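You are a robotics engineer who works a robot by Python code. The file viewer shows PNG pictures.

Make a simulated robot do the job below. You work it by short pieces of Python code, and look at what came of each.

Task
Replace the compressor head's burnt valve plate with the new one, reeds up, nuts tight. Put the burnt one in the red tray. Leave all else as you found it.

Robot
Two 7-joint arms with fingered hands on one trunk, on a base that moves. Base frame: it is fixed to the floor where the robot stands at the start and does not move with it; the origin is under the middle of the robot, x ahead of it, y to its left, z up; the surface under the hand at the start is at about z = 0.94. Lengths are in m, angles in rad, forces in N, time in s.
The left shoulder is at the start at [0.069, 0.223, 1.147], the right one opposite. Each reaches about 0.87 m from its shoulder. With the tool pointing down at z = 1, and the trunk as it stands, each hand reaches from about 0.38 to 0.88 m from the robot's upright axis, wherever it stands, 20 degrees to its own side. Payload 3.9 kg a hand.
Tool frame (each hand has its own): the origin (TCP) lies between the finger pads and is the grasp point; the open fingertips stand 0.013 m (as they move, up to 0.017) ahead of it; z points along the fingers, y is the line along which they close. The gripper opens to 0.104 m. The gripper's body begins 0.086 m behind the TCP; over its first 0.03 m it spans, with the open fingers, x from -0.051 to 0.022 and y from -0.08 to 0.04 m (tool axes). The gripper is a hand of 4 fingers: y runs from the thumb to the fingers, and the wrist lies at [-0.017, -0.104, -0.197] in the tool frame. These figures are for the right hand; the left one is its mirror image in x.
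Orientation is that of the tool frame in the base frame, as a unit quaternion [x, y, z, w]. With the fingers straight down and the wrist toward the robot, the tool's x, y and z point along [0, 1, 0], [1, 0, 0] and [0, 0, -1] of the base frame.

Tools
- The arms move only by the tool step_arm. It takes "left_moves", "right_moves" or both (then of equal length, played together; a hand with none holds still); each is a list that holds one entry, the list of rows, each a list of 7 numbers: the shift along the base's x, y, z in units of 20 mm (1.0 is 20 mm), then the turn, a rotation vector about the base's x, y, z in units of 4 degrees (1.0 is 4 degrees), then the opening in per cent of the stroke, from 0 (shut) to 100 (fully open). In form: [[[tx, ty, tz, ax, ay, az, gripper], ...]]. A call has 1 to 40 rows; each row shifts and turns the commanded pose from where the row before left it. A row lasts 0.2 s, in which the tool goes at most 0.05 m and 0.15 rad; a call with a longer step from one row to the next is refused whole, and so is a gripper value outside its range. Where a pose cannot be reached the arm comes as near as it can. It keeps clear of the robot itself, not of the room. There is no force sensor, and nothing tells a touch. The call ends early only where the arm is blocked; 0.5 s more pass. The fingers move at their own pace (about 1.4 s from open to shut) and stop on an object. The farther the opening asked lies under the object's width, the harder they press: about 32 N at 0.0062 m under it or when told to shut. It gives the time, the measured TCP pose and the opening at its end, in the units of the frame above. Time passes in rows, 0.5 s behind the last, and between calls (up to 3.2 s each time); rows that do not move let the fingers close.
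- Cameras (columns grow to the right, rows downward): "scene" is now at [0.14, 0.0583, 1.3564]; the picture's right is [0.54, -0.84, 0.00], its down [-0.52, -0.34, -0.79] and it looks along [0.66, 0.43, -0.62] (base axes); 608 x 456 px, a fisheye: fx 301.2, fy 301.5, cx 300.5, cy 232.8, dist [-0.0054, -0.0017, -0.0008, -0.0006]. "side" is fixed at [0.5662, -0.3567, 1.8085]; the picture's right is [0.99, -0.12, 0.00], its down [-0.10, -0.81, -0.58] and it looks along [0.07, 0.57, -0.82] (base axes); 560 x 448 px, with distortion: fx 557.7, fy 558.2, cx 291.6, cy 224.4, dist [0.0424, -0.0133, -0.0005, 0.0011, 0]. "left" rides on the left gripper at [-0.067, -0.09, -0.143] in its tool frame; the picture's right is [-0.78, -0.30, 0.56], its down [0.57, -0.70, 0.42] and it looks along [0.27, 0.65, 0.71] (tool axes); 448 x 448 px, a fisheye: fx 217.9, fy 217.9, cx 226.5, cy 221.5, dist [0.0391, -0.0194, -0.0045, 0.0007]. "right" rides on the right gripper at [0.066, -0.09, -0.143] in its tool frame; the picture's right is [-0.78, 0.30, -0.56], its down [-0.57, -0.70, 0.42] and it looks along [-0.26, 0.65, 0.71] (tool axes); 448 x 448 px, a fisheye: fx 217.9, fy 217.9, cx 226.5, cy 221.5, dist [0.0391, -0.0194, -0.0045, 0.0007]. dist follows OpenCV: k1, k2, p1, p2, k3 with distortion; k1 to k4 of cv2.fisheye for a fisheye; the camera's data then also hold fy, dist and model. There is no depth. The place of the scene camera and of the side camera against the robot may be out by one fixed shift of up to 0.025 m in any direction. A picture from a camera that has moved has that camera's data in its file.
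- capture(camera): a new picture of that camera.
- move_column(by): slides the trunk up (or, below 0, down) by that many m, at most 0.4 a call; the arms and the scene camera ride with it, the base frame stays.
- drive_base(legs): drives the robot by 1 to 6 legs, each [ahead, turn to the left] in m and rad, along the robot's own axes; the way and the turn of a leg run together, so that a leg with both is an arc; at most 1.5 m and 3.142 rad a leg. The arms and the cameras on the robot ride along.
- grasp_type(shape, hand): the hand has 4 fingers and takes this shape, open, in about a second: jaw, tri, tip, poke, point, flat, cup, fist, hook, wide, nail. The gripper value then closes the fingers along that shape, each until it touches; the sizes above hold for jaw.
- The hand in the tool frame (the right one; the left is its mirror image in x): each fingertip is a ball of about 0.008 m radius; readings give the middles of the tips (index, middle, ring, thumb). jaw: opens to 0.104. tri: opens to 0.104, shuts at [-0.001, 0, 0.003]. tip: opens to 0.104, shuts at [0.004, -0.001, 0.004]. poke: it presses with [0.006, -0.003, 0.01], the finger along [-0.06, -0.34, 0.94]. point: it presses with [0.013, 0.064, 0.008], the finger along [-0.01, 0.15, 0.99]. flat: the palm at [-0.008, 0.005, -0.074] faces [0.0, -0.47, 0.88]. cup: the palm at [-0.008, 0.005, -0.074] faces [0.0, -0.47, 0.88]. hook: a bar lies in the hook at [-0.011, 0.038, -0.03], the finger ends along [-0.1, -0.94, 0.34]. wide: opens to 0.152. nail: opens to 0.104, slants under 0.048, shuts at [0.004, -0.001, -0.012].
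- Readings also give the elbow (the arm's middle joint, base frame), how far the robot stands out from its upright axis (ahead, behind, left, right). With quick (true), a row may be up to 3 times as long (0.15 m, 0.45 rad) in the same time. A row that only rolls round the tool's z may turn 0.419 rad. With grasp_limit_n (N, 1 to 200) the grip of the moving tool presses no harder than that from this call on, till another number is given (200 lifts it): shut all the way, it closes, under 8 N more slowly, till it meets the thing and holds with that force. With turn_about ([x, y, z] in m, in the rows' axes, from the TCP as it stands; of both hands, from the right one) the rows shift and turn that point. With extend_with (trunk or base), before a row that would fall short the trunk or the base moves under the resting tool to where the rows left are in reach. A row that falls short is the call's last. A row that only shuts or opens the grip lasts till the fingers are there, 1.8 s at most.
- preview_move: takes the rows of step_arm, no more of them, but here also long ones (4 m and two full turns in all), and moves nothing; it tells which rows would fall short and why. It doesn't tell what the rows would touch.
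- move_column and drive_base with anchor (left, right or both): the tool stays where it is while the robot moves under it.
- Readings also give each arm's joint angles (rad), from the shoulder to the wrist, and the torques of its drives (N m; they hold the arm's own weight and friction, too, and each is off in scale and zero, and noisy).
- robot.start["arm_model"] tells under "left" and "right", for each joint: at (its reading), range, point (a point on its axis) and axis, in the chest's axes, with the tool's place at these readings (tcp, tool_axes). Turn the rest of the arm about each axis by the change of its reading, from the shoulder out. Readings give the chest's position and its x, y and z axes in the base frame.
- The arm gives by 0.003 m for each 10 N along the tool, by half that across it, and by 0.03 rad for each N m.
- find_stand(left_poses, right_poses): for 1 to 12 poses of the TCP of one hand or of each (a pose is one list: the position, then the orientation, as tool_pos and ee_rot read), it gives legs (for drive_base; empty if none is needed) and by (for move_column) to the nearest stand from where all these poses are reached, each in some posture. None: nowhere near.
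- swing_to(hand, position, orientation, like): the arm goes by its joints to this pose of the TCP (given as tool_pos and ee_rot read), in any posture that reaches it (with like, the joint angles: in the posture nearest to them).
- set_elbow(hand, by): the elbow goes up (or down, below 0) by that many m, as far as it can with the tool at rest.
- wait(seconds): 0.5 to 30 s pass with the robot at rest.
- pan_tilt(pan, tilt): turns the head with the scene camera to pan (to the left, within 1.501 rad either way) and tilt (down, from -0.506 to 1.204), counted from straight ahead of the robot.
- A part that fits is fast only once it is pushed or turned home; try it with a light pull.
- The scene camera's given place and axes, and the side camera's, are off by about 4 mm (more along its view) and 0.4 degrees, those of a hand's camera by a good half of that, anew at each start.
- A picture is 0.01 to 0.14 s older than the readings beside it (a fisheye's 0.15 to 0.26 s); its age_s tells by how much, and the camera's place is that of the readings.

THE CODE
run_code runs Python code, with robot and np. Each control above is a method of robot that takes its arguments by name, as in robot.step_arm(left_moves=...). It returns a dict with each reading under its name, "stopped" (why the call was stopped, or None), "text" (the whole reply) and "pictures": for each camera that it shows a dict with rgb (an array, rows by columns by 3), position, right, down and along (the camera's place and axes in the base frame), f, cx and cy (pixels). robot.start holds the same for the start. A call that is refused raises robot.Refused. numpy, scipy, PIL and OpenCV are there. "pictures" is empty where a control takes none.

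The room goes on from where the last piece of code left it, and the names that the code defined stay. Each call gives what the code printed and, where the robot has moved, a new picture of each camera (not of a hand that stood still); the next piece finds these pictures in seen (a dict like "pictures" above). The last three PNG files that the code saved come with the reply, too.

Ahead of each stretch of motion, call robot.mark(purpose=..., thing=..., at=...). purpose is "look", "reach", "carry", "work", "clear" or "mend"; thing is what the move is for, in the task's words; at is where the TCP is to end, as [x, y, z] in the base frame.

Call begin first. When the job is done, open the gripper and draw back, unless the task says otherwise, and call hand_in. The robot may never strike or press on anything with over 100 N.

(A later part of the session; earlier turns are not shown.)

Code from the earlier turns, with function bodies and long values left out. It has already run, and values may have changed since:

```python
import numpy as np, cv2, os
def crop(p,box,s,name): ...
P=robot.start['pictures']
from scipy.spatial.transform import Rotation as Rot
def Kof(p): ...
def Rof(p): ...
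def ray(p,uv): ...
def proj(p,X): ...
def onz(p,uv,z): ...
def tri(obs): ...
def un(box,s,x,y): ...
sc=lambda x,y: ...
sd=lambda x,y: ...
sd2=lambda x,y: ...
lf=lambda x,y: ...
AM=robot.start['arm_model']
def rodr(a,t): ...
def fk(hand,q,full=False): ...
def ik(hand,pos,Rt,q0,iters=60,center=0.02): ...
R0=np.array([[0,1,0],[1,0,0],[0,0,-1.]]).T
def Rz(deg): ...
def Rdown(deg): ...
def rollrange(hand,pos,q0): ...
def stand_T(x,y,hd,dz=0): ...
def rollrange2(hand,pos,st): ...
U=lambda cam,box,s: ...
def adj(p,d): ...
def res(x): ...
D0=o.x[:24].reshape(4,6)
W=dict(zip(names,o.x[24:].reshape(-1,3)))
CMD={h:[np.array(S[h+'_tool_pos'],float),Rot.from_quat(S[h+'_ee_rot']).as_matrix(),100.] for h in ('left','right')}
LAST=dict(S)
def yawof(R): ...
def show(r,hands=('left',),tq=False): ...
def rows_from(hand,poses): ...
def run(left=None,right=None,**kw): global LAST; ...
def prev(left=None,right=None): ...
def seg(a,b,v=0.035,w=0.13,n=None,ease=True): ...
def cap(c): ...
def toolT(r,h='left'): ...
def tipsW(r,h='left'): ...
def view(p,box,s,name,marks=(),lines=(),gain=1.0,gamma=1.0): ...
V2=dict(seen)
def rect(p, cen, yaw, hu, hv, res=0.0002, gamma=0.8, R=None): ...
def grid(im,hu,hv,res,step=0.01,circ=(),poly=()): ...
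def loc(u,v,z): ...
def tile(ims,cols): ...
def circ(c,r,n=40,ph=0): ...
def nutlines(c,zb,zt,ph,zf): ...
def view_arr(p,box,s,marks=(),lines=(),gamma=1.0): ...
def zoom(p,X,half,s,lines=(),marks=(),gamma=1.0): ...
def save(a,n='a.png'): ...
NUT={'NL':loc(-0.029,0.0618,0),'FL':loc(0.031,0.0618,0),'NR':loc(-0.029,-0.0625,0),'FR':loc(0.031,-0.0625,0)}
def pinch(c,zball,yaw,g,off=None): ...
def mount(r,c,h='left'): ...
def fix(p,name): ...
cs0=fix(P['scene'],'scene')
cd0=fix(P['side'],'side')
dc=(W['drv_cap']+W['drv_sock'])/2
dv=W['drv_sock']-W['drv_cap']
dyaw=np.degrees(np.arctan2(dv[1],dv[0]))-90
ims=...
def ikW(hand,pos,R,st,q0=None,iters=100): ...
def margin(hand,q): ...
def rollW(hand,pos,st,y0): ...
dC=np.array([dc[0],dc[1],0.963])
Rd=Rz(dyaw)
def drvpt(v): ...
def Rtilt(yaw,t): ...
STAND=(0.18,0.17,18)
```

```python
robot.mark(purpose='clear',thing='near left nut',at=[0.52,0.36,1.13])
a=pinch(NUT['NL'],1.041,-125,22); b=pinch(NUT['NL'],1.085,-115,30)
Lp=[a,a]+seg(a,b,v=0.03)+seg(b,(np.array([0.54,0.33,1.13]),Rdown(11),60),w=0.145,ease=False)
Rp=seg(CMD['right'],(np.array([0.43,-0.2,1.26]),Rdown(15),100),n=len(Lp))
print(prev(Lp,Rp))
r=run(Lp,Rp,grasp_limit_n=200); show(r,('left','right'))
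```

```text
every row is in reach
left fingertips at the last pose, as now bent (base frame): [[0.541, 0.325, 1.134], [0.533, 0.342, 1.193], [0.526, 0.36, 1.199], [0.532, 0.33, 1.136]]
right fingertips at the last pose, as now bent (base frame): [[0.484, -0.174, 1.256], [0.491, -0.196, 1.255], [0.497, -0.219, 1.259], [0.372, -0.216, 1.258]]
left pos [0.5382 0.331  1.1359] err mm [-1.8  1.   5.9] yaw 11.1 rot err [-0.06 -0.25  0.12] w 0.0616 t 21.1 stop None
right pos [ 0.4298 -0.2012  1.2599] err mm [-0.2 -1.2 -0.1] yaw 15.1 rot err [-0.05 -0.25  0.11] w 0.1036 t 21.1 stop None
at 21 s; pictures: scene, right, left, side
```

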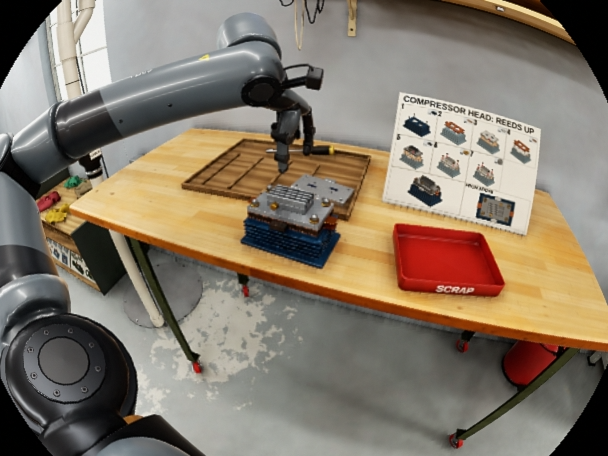

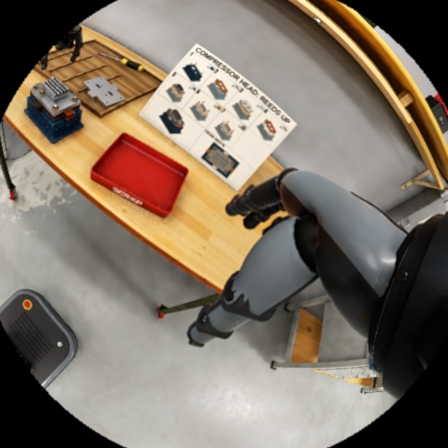

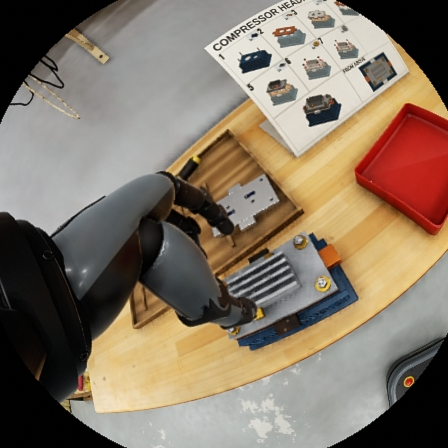

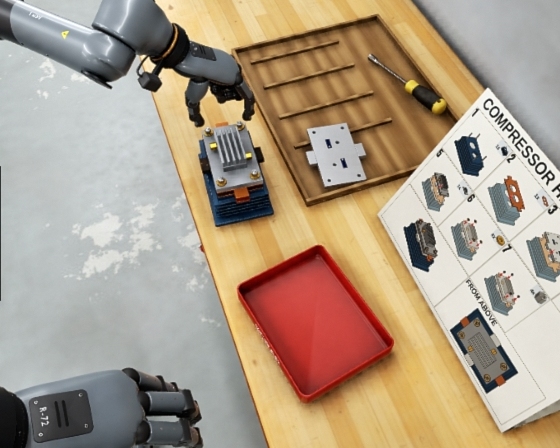

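```python
V3=dict(seen); L3=LAST
def sync(r=None,hands=('left','right'),rot=False):
    r=LAST if r is None else r
    for h in hands:
        p,R=toolT(r,h); CMD[h][0]=p
        if rot: CMD[h][1]=R
robot.mark(purpose='reach',thing='nut driver',at=list(drvpt(-0.045)))
r=robot.drive_base(legs=[[0.0,0.757],[0.2476,0.0],[0.0,-0.443]]); print(r['stopped'],r['robot x, y, heading'])
r=robot.pan_tilt(pan=0.15,tilt=0.72)
r=robot.grasp_type(shape='jaw',hand='left'); CMD['left'][2]=100
LAST=r; sync(rot=True); print(r['text'])
```

```text
None [0.1805, 0.169, 0.306]
clock: 28.8
left_tool_pos: [0.5936, 0.6493, 1.1364]
left_ee_rot: [0.51, 0.86, 0.001, -0.001]
left_width: 0.0949
left_shape: jaw
left_fingertips: [[-0.0123, 0.0571, 0.0033], [0.0107, 0.0549, 0.005], [0.0335, 0.0512, 0.0014], [0.0001, -0.0605, 0.001]]
left_joint angles: [1.161, 1.812, -0.789, 2.176, 1.478, -1.306, 0.969]
left_joint torques: [9.33, 7.84, 8.61, -2.84, -1.39, 0.45, -0.18]
left_elbow: [0.1555, 0.6765, 1.249]
right_tool_pos: [0.6515, 0.1098, 1.2594]
right_ee_rot: [0.481, 0.877, -0.001, 0.0]
right_width: 0.104
right_shape: jaw
right_fingertips: [[0.0111, 0.059, 0.0027], [-0.0113, 0.0601, 0.0046], [-0.0354, 0.0601, 0.0], [0.0007, -0.06, 0.0009]]
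right_joint angles: [1.497, 1.649, -0.639, 1.88, -1.307, 1.616, -2.665]
right_joint torques: [10.16, 2.52, 6.14, -4.8, 0.4, -0.75, 0.06]
right_elbow: [0.4926, -0.2325, 1.2659]
trunk travel left (down, up): [-0.6, 0.34]
robot x, y, heading: [0.1805, 0.169, 0.306]
stands out: [0.612, 0.243, 0.569, 0.546]
chest position: [0.1811, 0.1693, 1.1482]
chest axes: [[0.9527, 0.304, -0.0002], [-0.304, 0.9527, 0.0], [0.0001, 0.0001, 1.0]]
head pan, tilt: [0.15, 0.723]
at 29 s; pictures: scene, right, left, side
```

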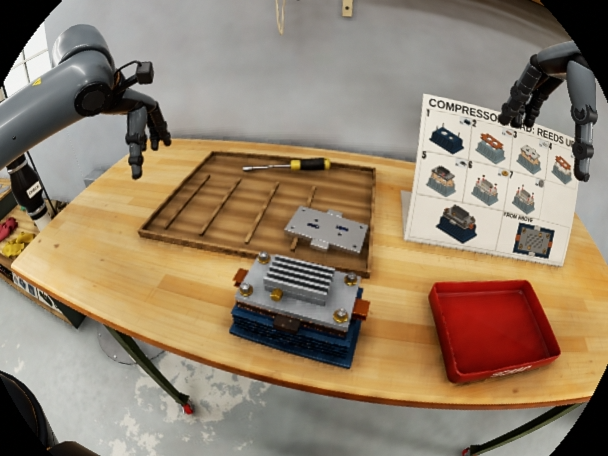

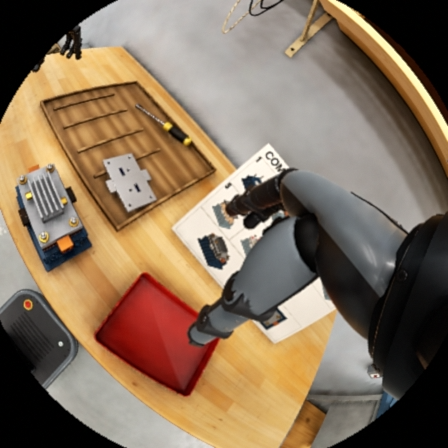

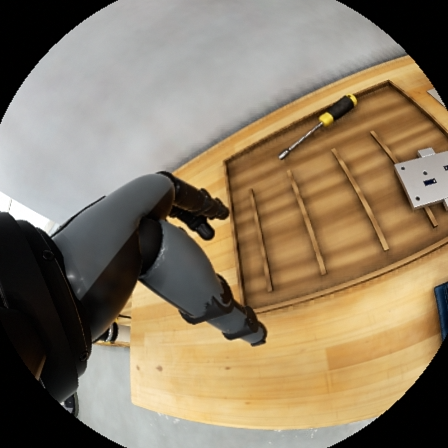

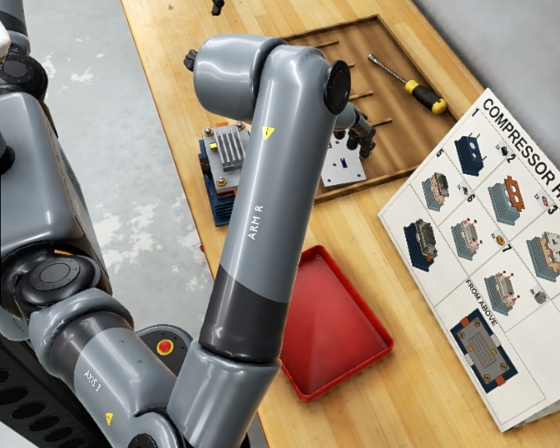

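```python
V4=dict(seen); L4=LAST
Rg=Rtilt(dyaw,12); pg=drvpt(-0.045)
hov=(pg-0.06*Rg[:,2],Rg,56)
Lp=seg(CMD['left'],hov,v=0.048)
print(prev(Lp+seg(hov,(pg,Rg,56))))
r=run(Lp+[hov]); show(r,tq=True)
c=cap('left'); print(mount(r,c))
ims=[grid(rect(p,[dc[0],dc[1],0.962],dyaw,0.06,0.14,res=0.00025),0.06,0.14,0.00025) for p in (c,V4['left'])]
save(np.vstack(ims),'b.png')
```

```text
every row is in reach
left fingertips at the last pose, as now bent (base frame): [[1.012, 0.557, 0.971], [1.003, 0.578, 0.971], [0.989, 0.598, 0.973], [0.906, 0.51, 0.949]]
left pos [0.9448 0.533  1.0201] err mm [-1.7  0.6 -1.6] yaw 29.6 rot err [-0.01  0.08  0.03] w 0.0579 t 34.1 stop None
   q [1.461, 0.482, -1.211, 0.864, 0.789, -1.061, 1.058] tq [21.03, 8.56, 6.69, 1.15, -1.42, 0.54, -0.14] tips [[-0.0098, 0.0365, 0.0035], [0.0115, 0.0369, 0.0041], [0.0328, 0.0385, 0.0009], [0.0001, -0.0366, 0.0027]]
[-0.0653 -0.0911 -0.1442]
at 34 s; pictures: scene, left, side, b.png
```

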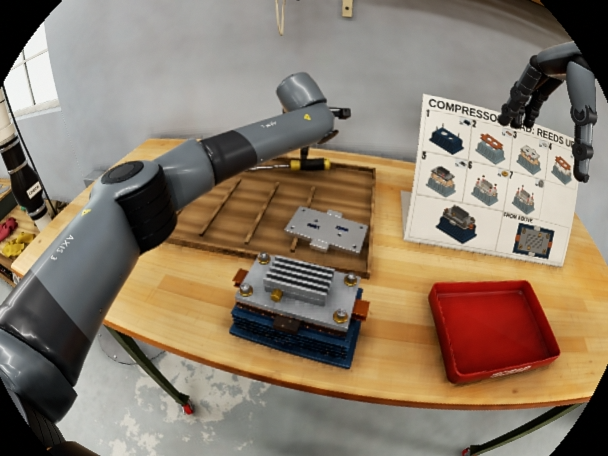

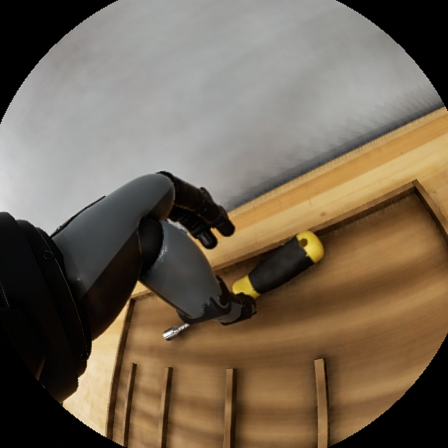

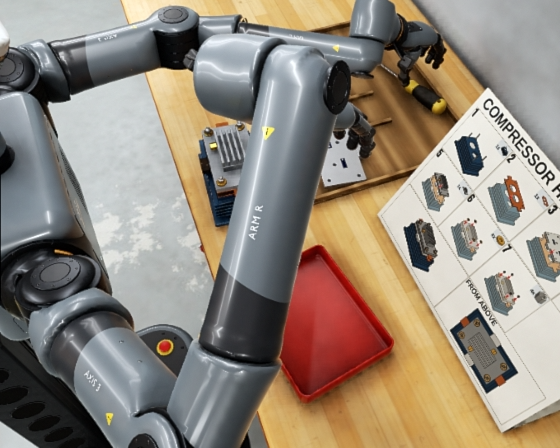

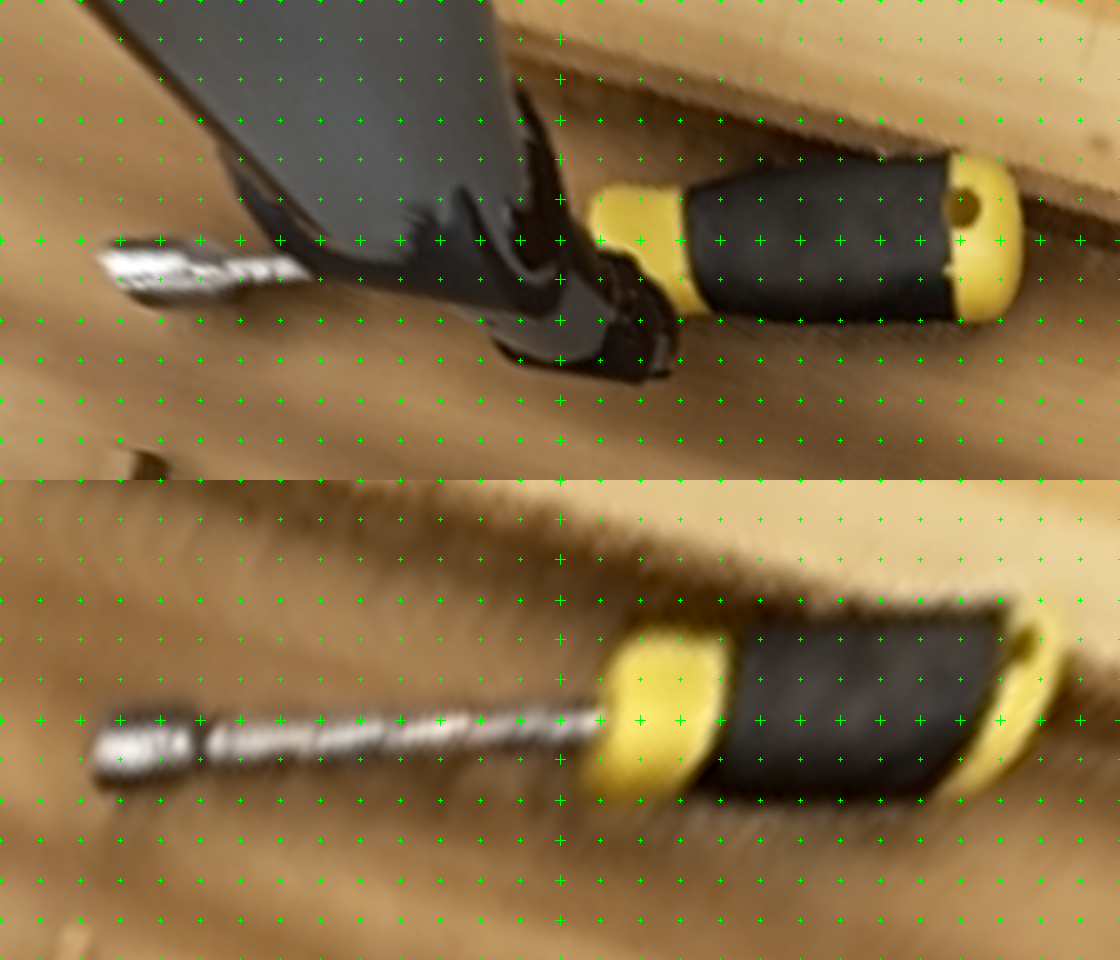

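```python
sync(hands=('left',))
Rg=Rtilt(dyaw,5); pg=drvpt(-0.044); pg[2]=0.9635; uhat=Rd@[1,0,0]
a=(pg-0.004*uhat+[0,0,0.025],Rg,44); b=(pg-0.004*uhat,Rg,44)
Lp=seg(CMD['left'],a,v=0.02,ease=False)+seg(a,b,v=0.012)+[b]
print(prev(Lp))
r=run(Lp); show(r,tq=True); print((tipsW(r)-dC)@Rd)
```

```text
every row is in reach
left fingertips at the last pose, as now bent (base frame): [[0.991, 0.547, 0.963], [0.981, 0.565, 0.963], [0.971, 0.585, 0.966], [0.922, 0.519, 0.958]]
left pos [0.9516 0.5365 0.968 ] err mm [-1.8 -0.9  4.5] yaw 29.4 rot err [-0.24 -0.26 -0.21] w 0.0456 t 36.1 stop None
   q [1.587, 0.18, -1.641, 0.267, 1.428, -0.869, 0.787] tq [22.11, 8.95, 1.8, -2.85, -1.25, 0.48, -0.11] tips [[-0.0096, 0.0306, 0.0037], [0.0105, 0.0295, 0.0038], [0.032, 0.0311, 0.0009], [0.0003, -0.0314, 0.0023]]
[[ 0.0247 -0.0536  0.0041]
 [ 0.0237 -0.0335  0.0038]
 [ 0.0251 -0.012   0.0067]
 [-0.0371 -0.0435 -0.0001]]
at 36 s; pictures: scene, left, side
```

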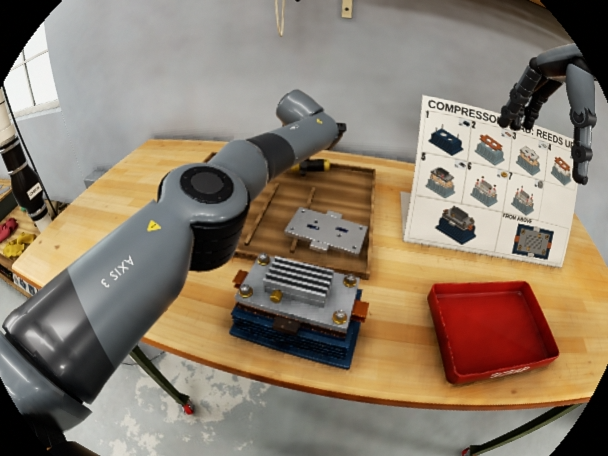

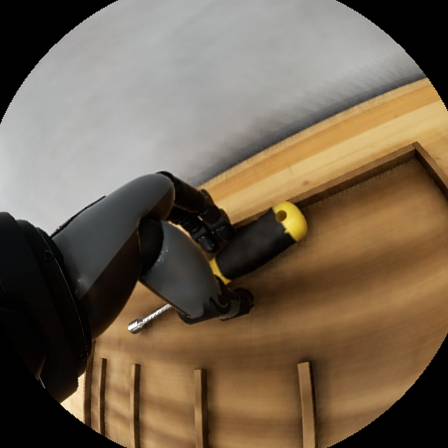

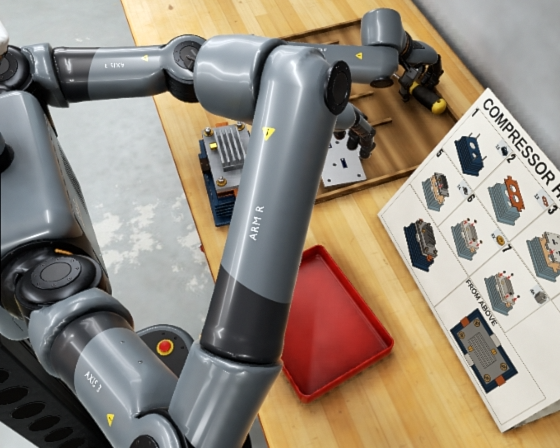

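```python
sync(hands=('left',))
Rg=Rtilt(dyaw,8); p=CMD['left'][0]+0.003*uhat+[0,0,-0.005]
r=run([(p,Rg,44),(p,Rg,44)]); show(r,tq=True); print((tipsW(r)-dC)@Rd)
```

```text
left pos [0.9541 0.5389 0.9626] err mm [-0.1  0.9 -0.4] yaw 29.8 rot err [-0.4  -0.16  0.08] w 0.0457 t 37.1 stop None
   q [1.555, 0.372, -1.604, 0.623, 1.18, -0.864, 1.044] tq [20.9, 8.15, 4.49, -1.93, -0.95, 0.17, -0.33] tips [[-0.0096, 0.0306, 0.0037], [0.0105, 0.0295, 0.0038], [0.032, 0.0311, 0.0009], [0.0003, -0.0314, 0.0023]]
[[ 0.0282 -0.0526  0.0002]
 [ 0.0271 -0.0325 -0.0002]
 [ 0.0282 -0.011   0.0028]
 [-0.0334 -0.0429 -0.007 ]]
at 37 s; pictures: scene, left, side
```

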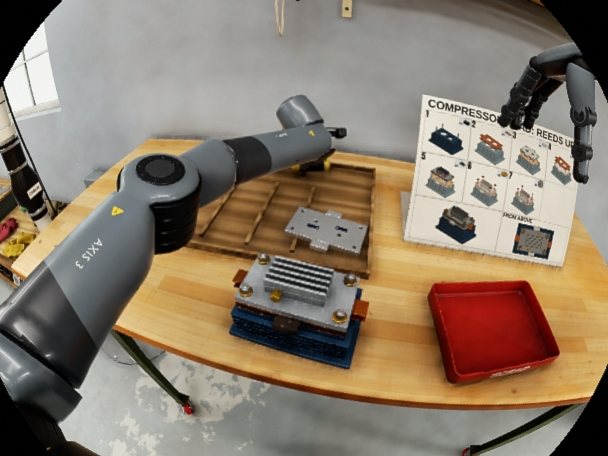

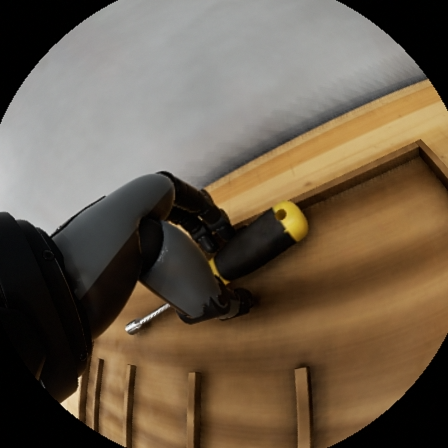

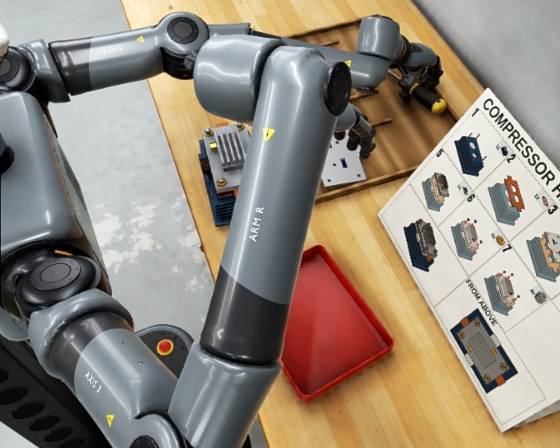

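```python
p=CMD['left'][0].copy()
r=run([(p,Rg,0)],grasp_limit_n=20); show(r,tq=True); print((tipsW(r)-dC)@Rd)
DRV_PICK=(toolT(r),dict(r))
robot.mark(purpose='carry',thing='nut driver',at=[0.66,0.25,1.19])
r=run(seg(CMD['left'],(p+[-0.03,-0.015,0.07],Rg,0),v=0.025)); show(r,tq=True)
```

```text
left pos [0.9548 0.5393 0.9617] err mm [ 0.6  1.3 -1.3] yaw 29.8 rot err [-0.3  -0.22  0.08] w 0.0226 t 39.0 stop None
   q [1.553, 0.372, -1.604, 0.623, 1.178, -0.862, 1.044] tq [22.15, 7.62, 4.86, -1.91, -1.22, 0.48, -0.13] tips [[-0.0091, 0.0204, 0.0042], [0.0108, 0.0174, 0.0037], [0.0315, 0.0166, -0.0002], [-0.0004, -0.0183, 0.0017]]
[[ 0.0189 -0.0521 -0.0025]
 [ 0.0159 -0.0323 -0.0026]
 [ 0.0145 -0.0115  0.001 ]
 [-0.0197 -0.0435 -0.0055]]
left pos [0.9247 0.5232 1.0337] err mm [0.5 0.2 0.7] yaw 29.8 rot err [-0.21 -0.28  0.18] w 0.0226 t 40.4 stop None
   q [1.635, 0.614, -1.541, 1.03, 1.108, -1.031, 1.175] tq [22.17, 8.21, 7.68, -2.35, -1.44, 0.38, -0.21] tips [[-0.0091, 0.0204, 0.0042], [0.0108, 0.0174, 0.0037], [0.0307, 0.0151, 0.0013], [-0.0004, -0.0183, 0.0017]]
at 40 s; pictures: scene, left, side
```

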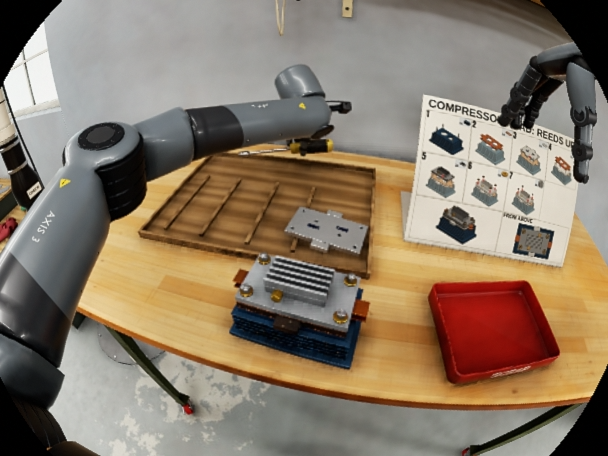

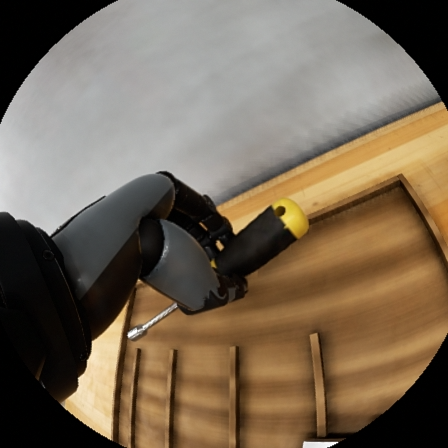

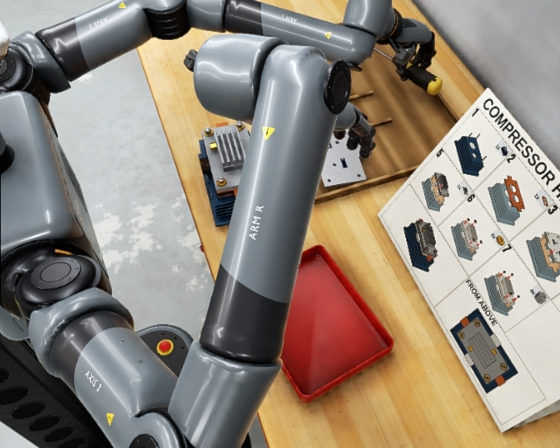

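```python
r=robot.move_column(by=0.2); LAST=r; sync(); print(r['stopped'],r['chest position'],r['left_tool_pos'],r['right_tool_pos'])
def Rside(phi):
    f=np.radians(phi); z=np.array([np.cos(f),np.sin(f),0]); x=np.array([0,0,-1.]); return np.c_[x,np.cross(z,x),z]
st=(np.array(r['chest position']),np.array(r['chest axes']).T)
for phi in (-61,-45,-30):
    q=np.array(r['left_joint angles'])
    Lp=seg(CMD['left'],(np.array([0.65,0.23,1.24]),Rside(phi),0),v=0.048,w=0.145)
    mm=9
    for p,R,g in Lp:
        q,e1,e2=ikW('left',p,R,st,q,40); mm=min(mm,margin('left',q))
    print(phi,len(Lp),np.round(q,2),e1,mm, prev(Lp))
```

```text
None [0.1822, 0.1706, 1.351] [0.9255, 0.5227, 1.2307] [0.6537, 0.1086, 1.4591]
-61 17 [-0.04  0.25 -0.77  2.3  -0.1  -0.54  1.8 ] 7.928911398806029e-09 0.2096063859356634 every row is in reach
left fingertips at the last pose, as now bent (base frame): [[0.669, 0.238, 1.251], [0.666, 0.237, 1.231], [0.662, 0.238, 1.211], [0.634, 0.221, 1.242]]
-45 17 [-0.23  0.02 -0.88  2.21 -0.71 -0.54  2.04] 2.734627683588022e-08 0.2654362959453702 every row is in reach
left fingertips at the last pose, as now bent (base frame): [[0.666, 0.243, 1.251], [0.664, 0.241, 1.231], [0.66, 0.241, 1.211], [0.637, 0.217, 1.242]]
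-30 17 [-0.21 -0.02 -0.96  2.09 -1.25 -0.73  2.5 ] 1.5378110761068668e-08 0.3418250877421247 every row is in reach
left fingertips at the last pose, as now bent (base frame): [[0.663, 0.248, 1.251], [0.661, 0.245, 1.231], [0.657, 0.244, 1.211], [0.641, 0.215, 1.242]]
at 43 s; pictures: scene, right, left, side
```

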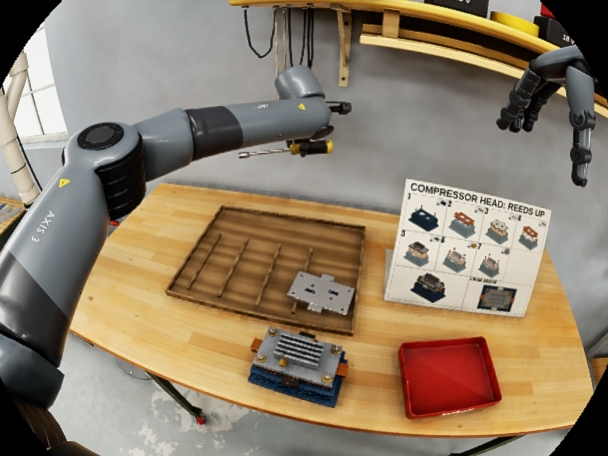

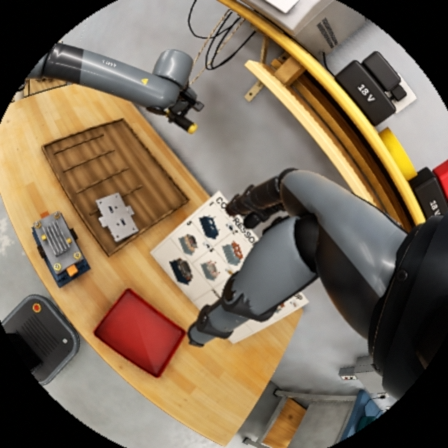

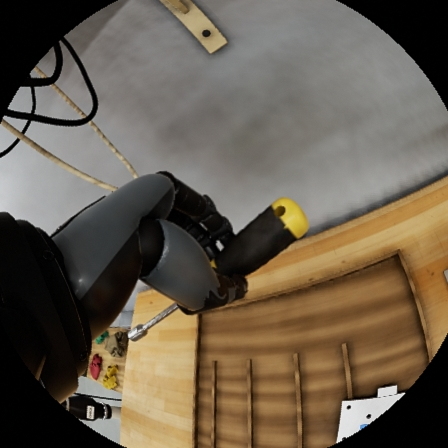

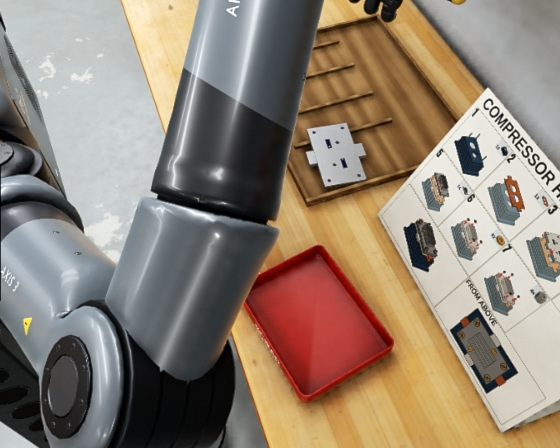

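```python
r=robot.grasp_type(shape='tri',hand='right'); print(r['right_fingertips']); LAST=r; CMD['right'][2]=100
HO=np.array([0.65,0.23,1.24])
Lp=seg(CMD['left'],(HO,Rside(-50),0),v=0.048,w=0.145)
Rp=seg(CMD['right'],(HO+[0,0,0.125],Rdown(25),62),n=len(Lp))
print(prev(Lp,Rp))
r=run(Lp,Rp); r=robot.wait(seconds=0.5); LAST=r; show(r,('left','right'),tq=True)
```

```text
[[0.0111, 0.059, 0.0027], [-0.0113, 0.0601, 0.0046], [-0.0299, -0.0065, -0.0491], [0.0007, -0.06, 0.0009]]
every row is in reach
left fingertips at the last pose, as now bent (base frame): [[0.667, 0.242, 1.251], [0.665, 0.24, 1.231], [0.66, 0.241, 1.211], [0.636, 0.218, 1.242]]
right fingertips at the last pose, as now bent (base frame): [[0.697, 0.267, 1.362], [0.707, 0.246, 1.361], [0.655, 0.201, 1.414], [0.594, 0.206, 1.364]]
left pos [0.6483 0.2309 1.2426] err mm [-1.7  0.9  2.6] yaw 40.1 rot err [-0.15  0.07  0.13] w 0.0221 t 48.6 stop None
   q [0.176, 0.499, -0.963, 2.238, -0.75, -0.71, 2.663] tq [7.67, 0.28, 4.45, 8.63, -1.14, 0.6, -0.24] tips [[-0.0091, 0.0204, 0.0042], [0.0112, 0.0174, 0.004], [0.03, 0.0146, -0.0003], [-0.0004, -0.0183, 0.0017]]
right pos [0.6488 0.2297 1.3653] err mm [-1.2 -0.3  0.3] yaw 24.8 rot err [-0.1   0.06 -0.19] w 0.0666 t 48.6 stop None
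   q [1.553, 1.26, -0.824, 1.997, -1.658, 1.613, -2.171] tq [13.49, 3.61, 7.08, -4.21, 0.12, -0.51, 0.01] tips [[0.0105, 0.0399, 0.0041], [-0.0109, 0.04, 0.0045], [-0.0299, -0.0066, -0.0547], [-0.0004, -0.041, 0.0036]]
at 49 s; pictures: scene, right, left, side
```

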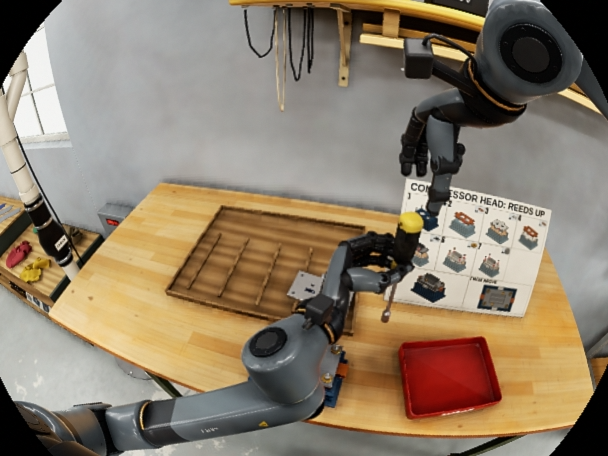

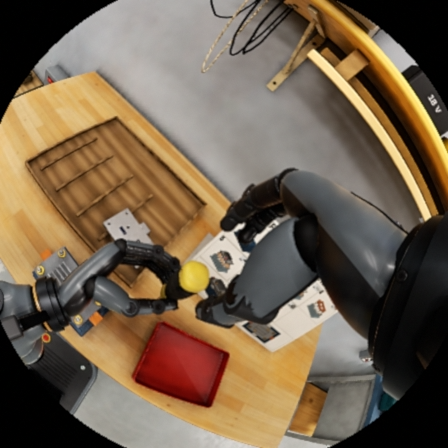

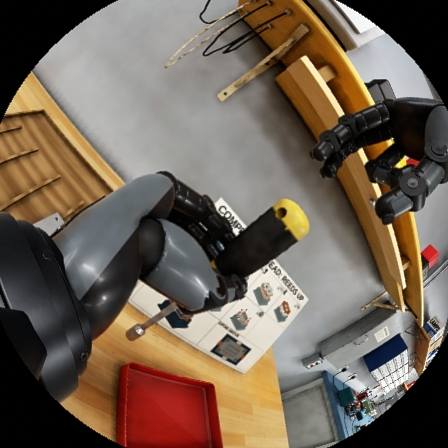

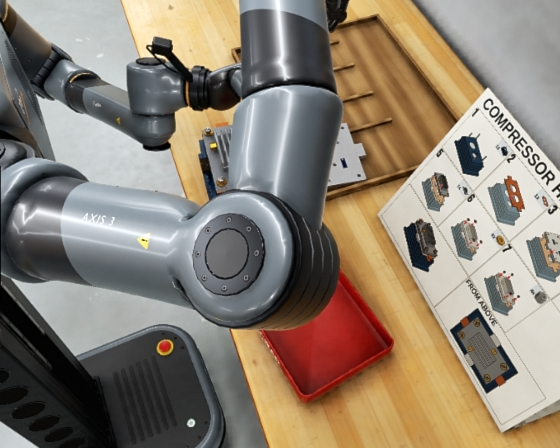

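```python
V5=dict(seen); L5=LAST
RC0=Rof(P['scene']); SCROT=RC0@D0[0,3:]; SCSH=np.array([0.0004,-0.003,-0.012]); SCT=RC0@(D0[0,:3]-SCSH)
def fixscene(p):
    R=Rof(p); return adj(p,np.r_[SCSH+R.T@SCT,R.T@SCROT])
cs=fixscene(V5['scene'])
pl,Rl=toolT(L5)
axl=np.array([pl+Rl@[x,0,0.002] for x in (-0.072,0.156)])
known=[W[k] for k in ('nNL','nFL','nFR','nNR','hNL','hFL','hFR','hNR','trayFR','trayFL','trayNL','sheetBL','sheetBR','sheetTL')]
view(cs,(270,170,470,400),5,'a.png',marks=[known,tipsW(L5),tipsW(L5,'right')],lines=[axl],gamma=0.7)
view(V5['left'],(110,130,430,360),4,'b.png',marks=[tipsW(L5),tipsW(L5,'right')],lines=[axl],gamma=0.7)
view(V5['right'],(130,200,260,340),7,'c.png',marks=[tipsW(L5),tipsW(L5,'right')],lines=[axl],gamma=0.7)
print(mount(L5,V5['left']),mount(L5,V5['right'],'right'))
```

```text
[-0.0657 -0.0906 -0.1439] [ 0.066  -0.0909 -0.1419]
at 49 s; pictures: a.png, b.png, c.png
```

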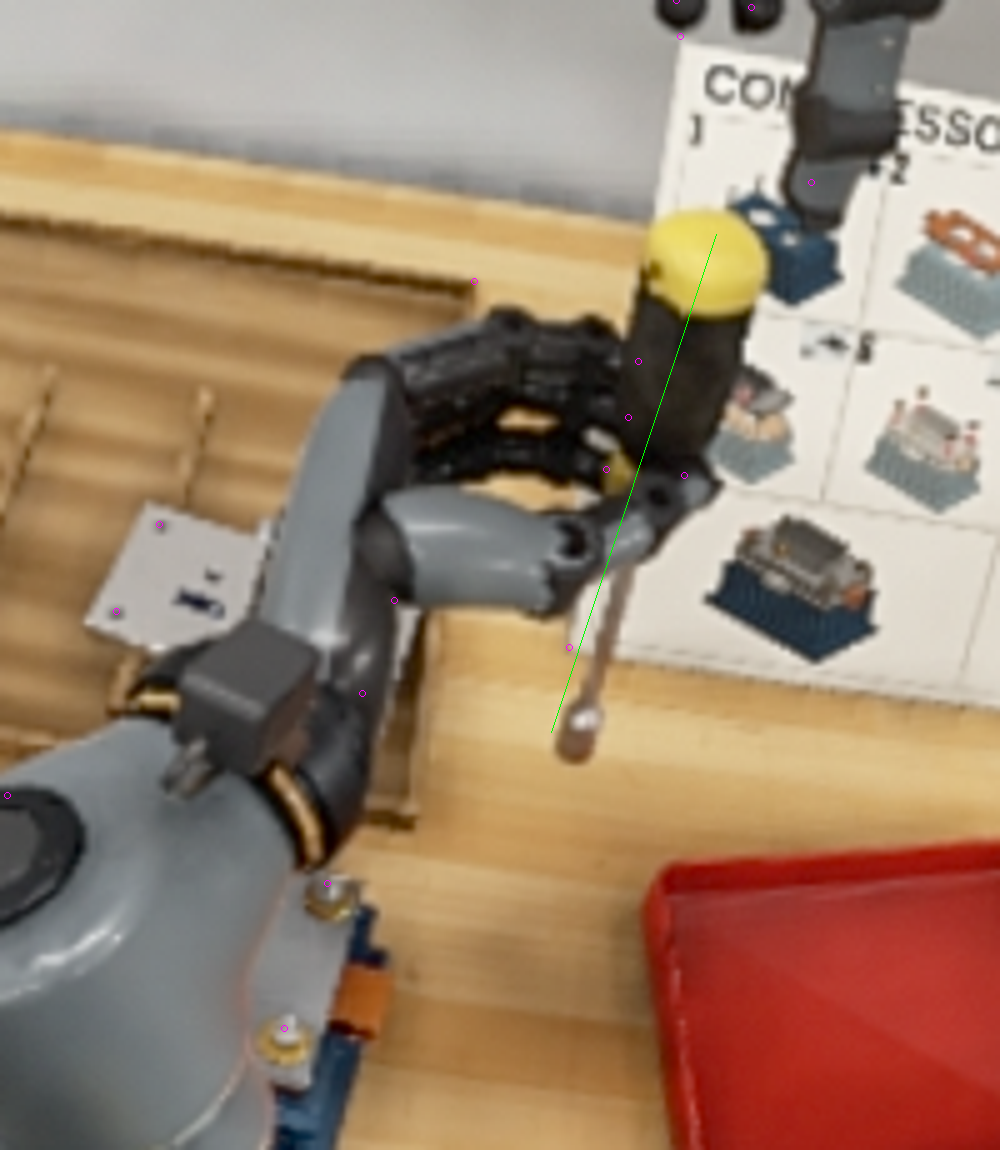

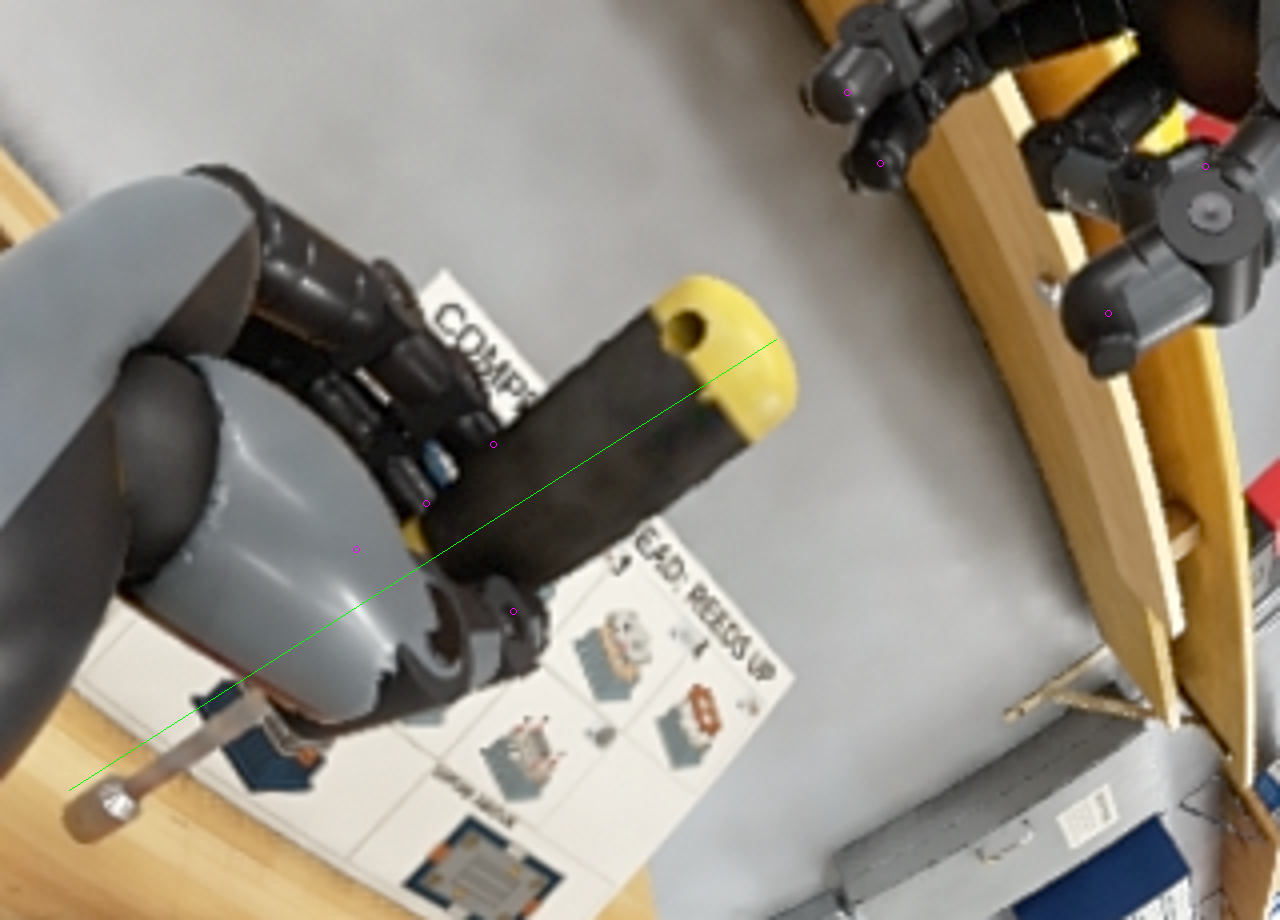

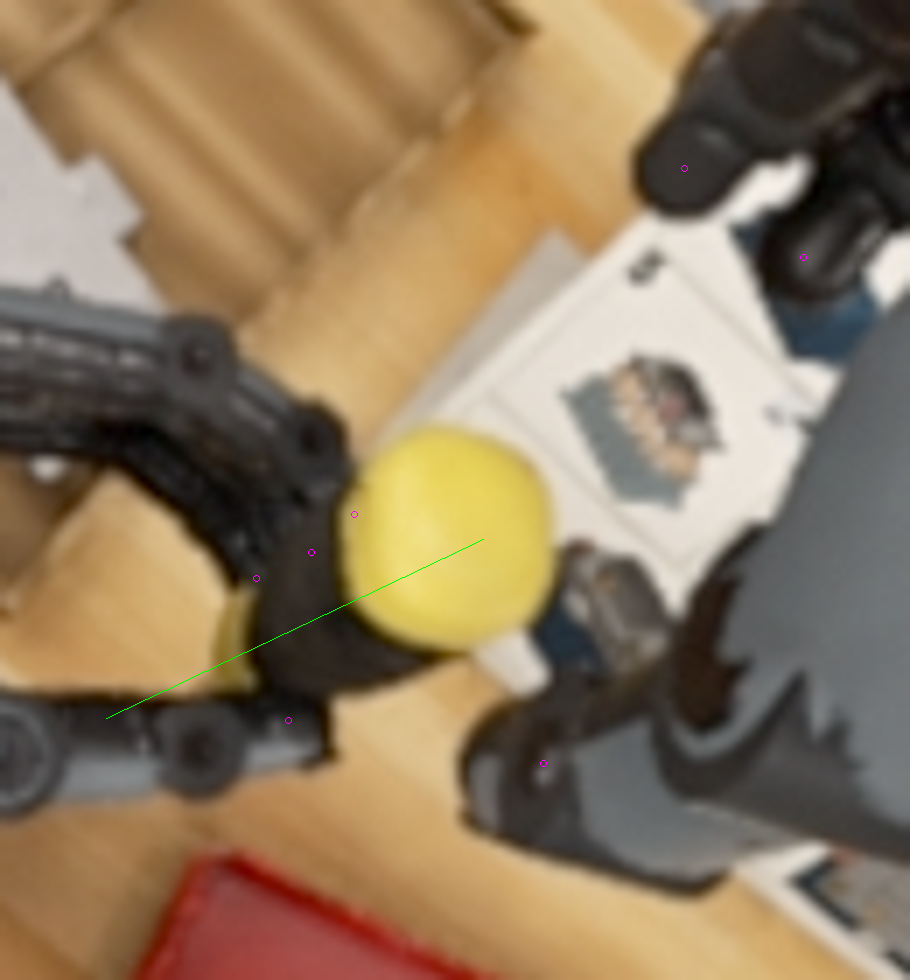

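```python
Xc,e=tri([(cs,un((270,170),5,707,264)),(V5['left'],un((110,130),4,727,357)),(V5['right'],un((130,200),7,449,537))]); print(Xc,e)
Xs,e=tri([(cs,un((270,170),5,580,730)),(V5['left'],un((110,130),4,102,808))]); print(Xs,e)
ax=(Xs-Xc)/np.linalg.norm(Xs-Xc); print(ax,np.linalg.norm(Xs-Xc),np.degrees(np.arccos(-ax[2])))
print('in left tool',Rl.T@(Xc-pl),Rl.T@(Xs-pl))
```

```text
[0.651  0.2312 1.3043] [array([-0.9, -0.6]), array([0.2, 1.1]), array([0.4, 0.5])]
[0.6489 0.2196 1.0939] [array([-0.1,  0.3]), array([ 0.3, -0.4])]
[-0.0101 -0.0549 -0.9984] 0.21081564010264242 3.2016739525132745
in left tool [-0.0617  0.0021  0.0016] [ 0.1488 -0.0064  0.0088]
at 49 s; pictures: none, as the robot has not moved
```

```python
sync(rot=True)
rv=np.cross(ax,[0,0,-1.]); Rc=Rot.from_rotvec(rv/np.linalg.norm(rv)*np.arcsin(np.linalg.norm(rv))).as_matrix()
Xc2=pl+Rc@(Xc-pl); print(Xc2)
RR=Rdown(25); pr=Xc2+[0,0,-0.024]-RR@[0,0.0013,0.004]
robot.mark(purpose='reach',thing='nut driver',at=list(pr))
Rp=seg(CMD['right'],(pr,RR,48),n=7)
Lp=seg(CMD['left'],(pl,Rc@Rl,0),n=3)
r=run(Lp,Rp+[Rp[-1]]); show(r,('left','right'),tq=True)
cl=cap('left'); cr=cap('right'); cs=fixscene(cap('scene'))
axr=np.array([toolT(r,'right')[0]+toolT(r,'right')[1]@[0,0.0013,z] for z in (-0.03,0.198)])
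view(cs,(320,140,470,340),5,'a.png',marks=[tipsW(r,'right')],lines=[axr],gamma=0.7)
view(cl,(110,130,430,360),4,'b.png',marks=[tipsW(r,'right')],lines=[axr],gamma=0.7)
view(cr,(140,190,290,340),6,'c.png',marks=[tipsW(r,'right')],lines=[axr],gamma=0.7)
```

```text
[0.6504 0.2278 1.3043]
left pos [0.6484 0.2308 1.2426] err mm [ 0.1 -0.1  0. ] yaw 40.0 rot err [ 0.09  0.06 -0.11] w 0.0222 t 50.4 stop None
   q [0.187, 0.506, -0.965, 2.246, -0.735, -0.724, 2.604] tq [6.57, 0.01, 4.76, 8.28, -1.21, 0.66, -0.2] tips [[-0.0089, 0.0205, 0.0021], [0.0119, 0.0165, 0.004], [0.03, 0.0146, -0.0003], [0.0002, -0.0188, 0.0033]]
right pos [0.6491 0.2295 1.2831] err mm [-0.1  2.2 -1.2] yaw 25.3 rot err [ 0.13 -0.22  0.32] w 0.0494 t 50.4 stop None
   q [1.403, 1.299, -0.88, 2.142, -1.784, 1.475, -2.098] tq [13.21, 3.55, 7.36, -3.62, 0.08, -0.48, 0.07] tips [[0.0101, 0.0338, 0.0042], [-0.0109, 0.033, 0.0045], [-0.0299, -0.0066, -0.0547], [0.0002, -0.033, 0.0024]]
at 50 s; pictures: scene, right, side, a.png, b.png, c.png
```

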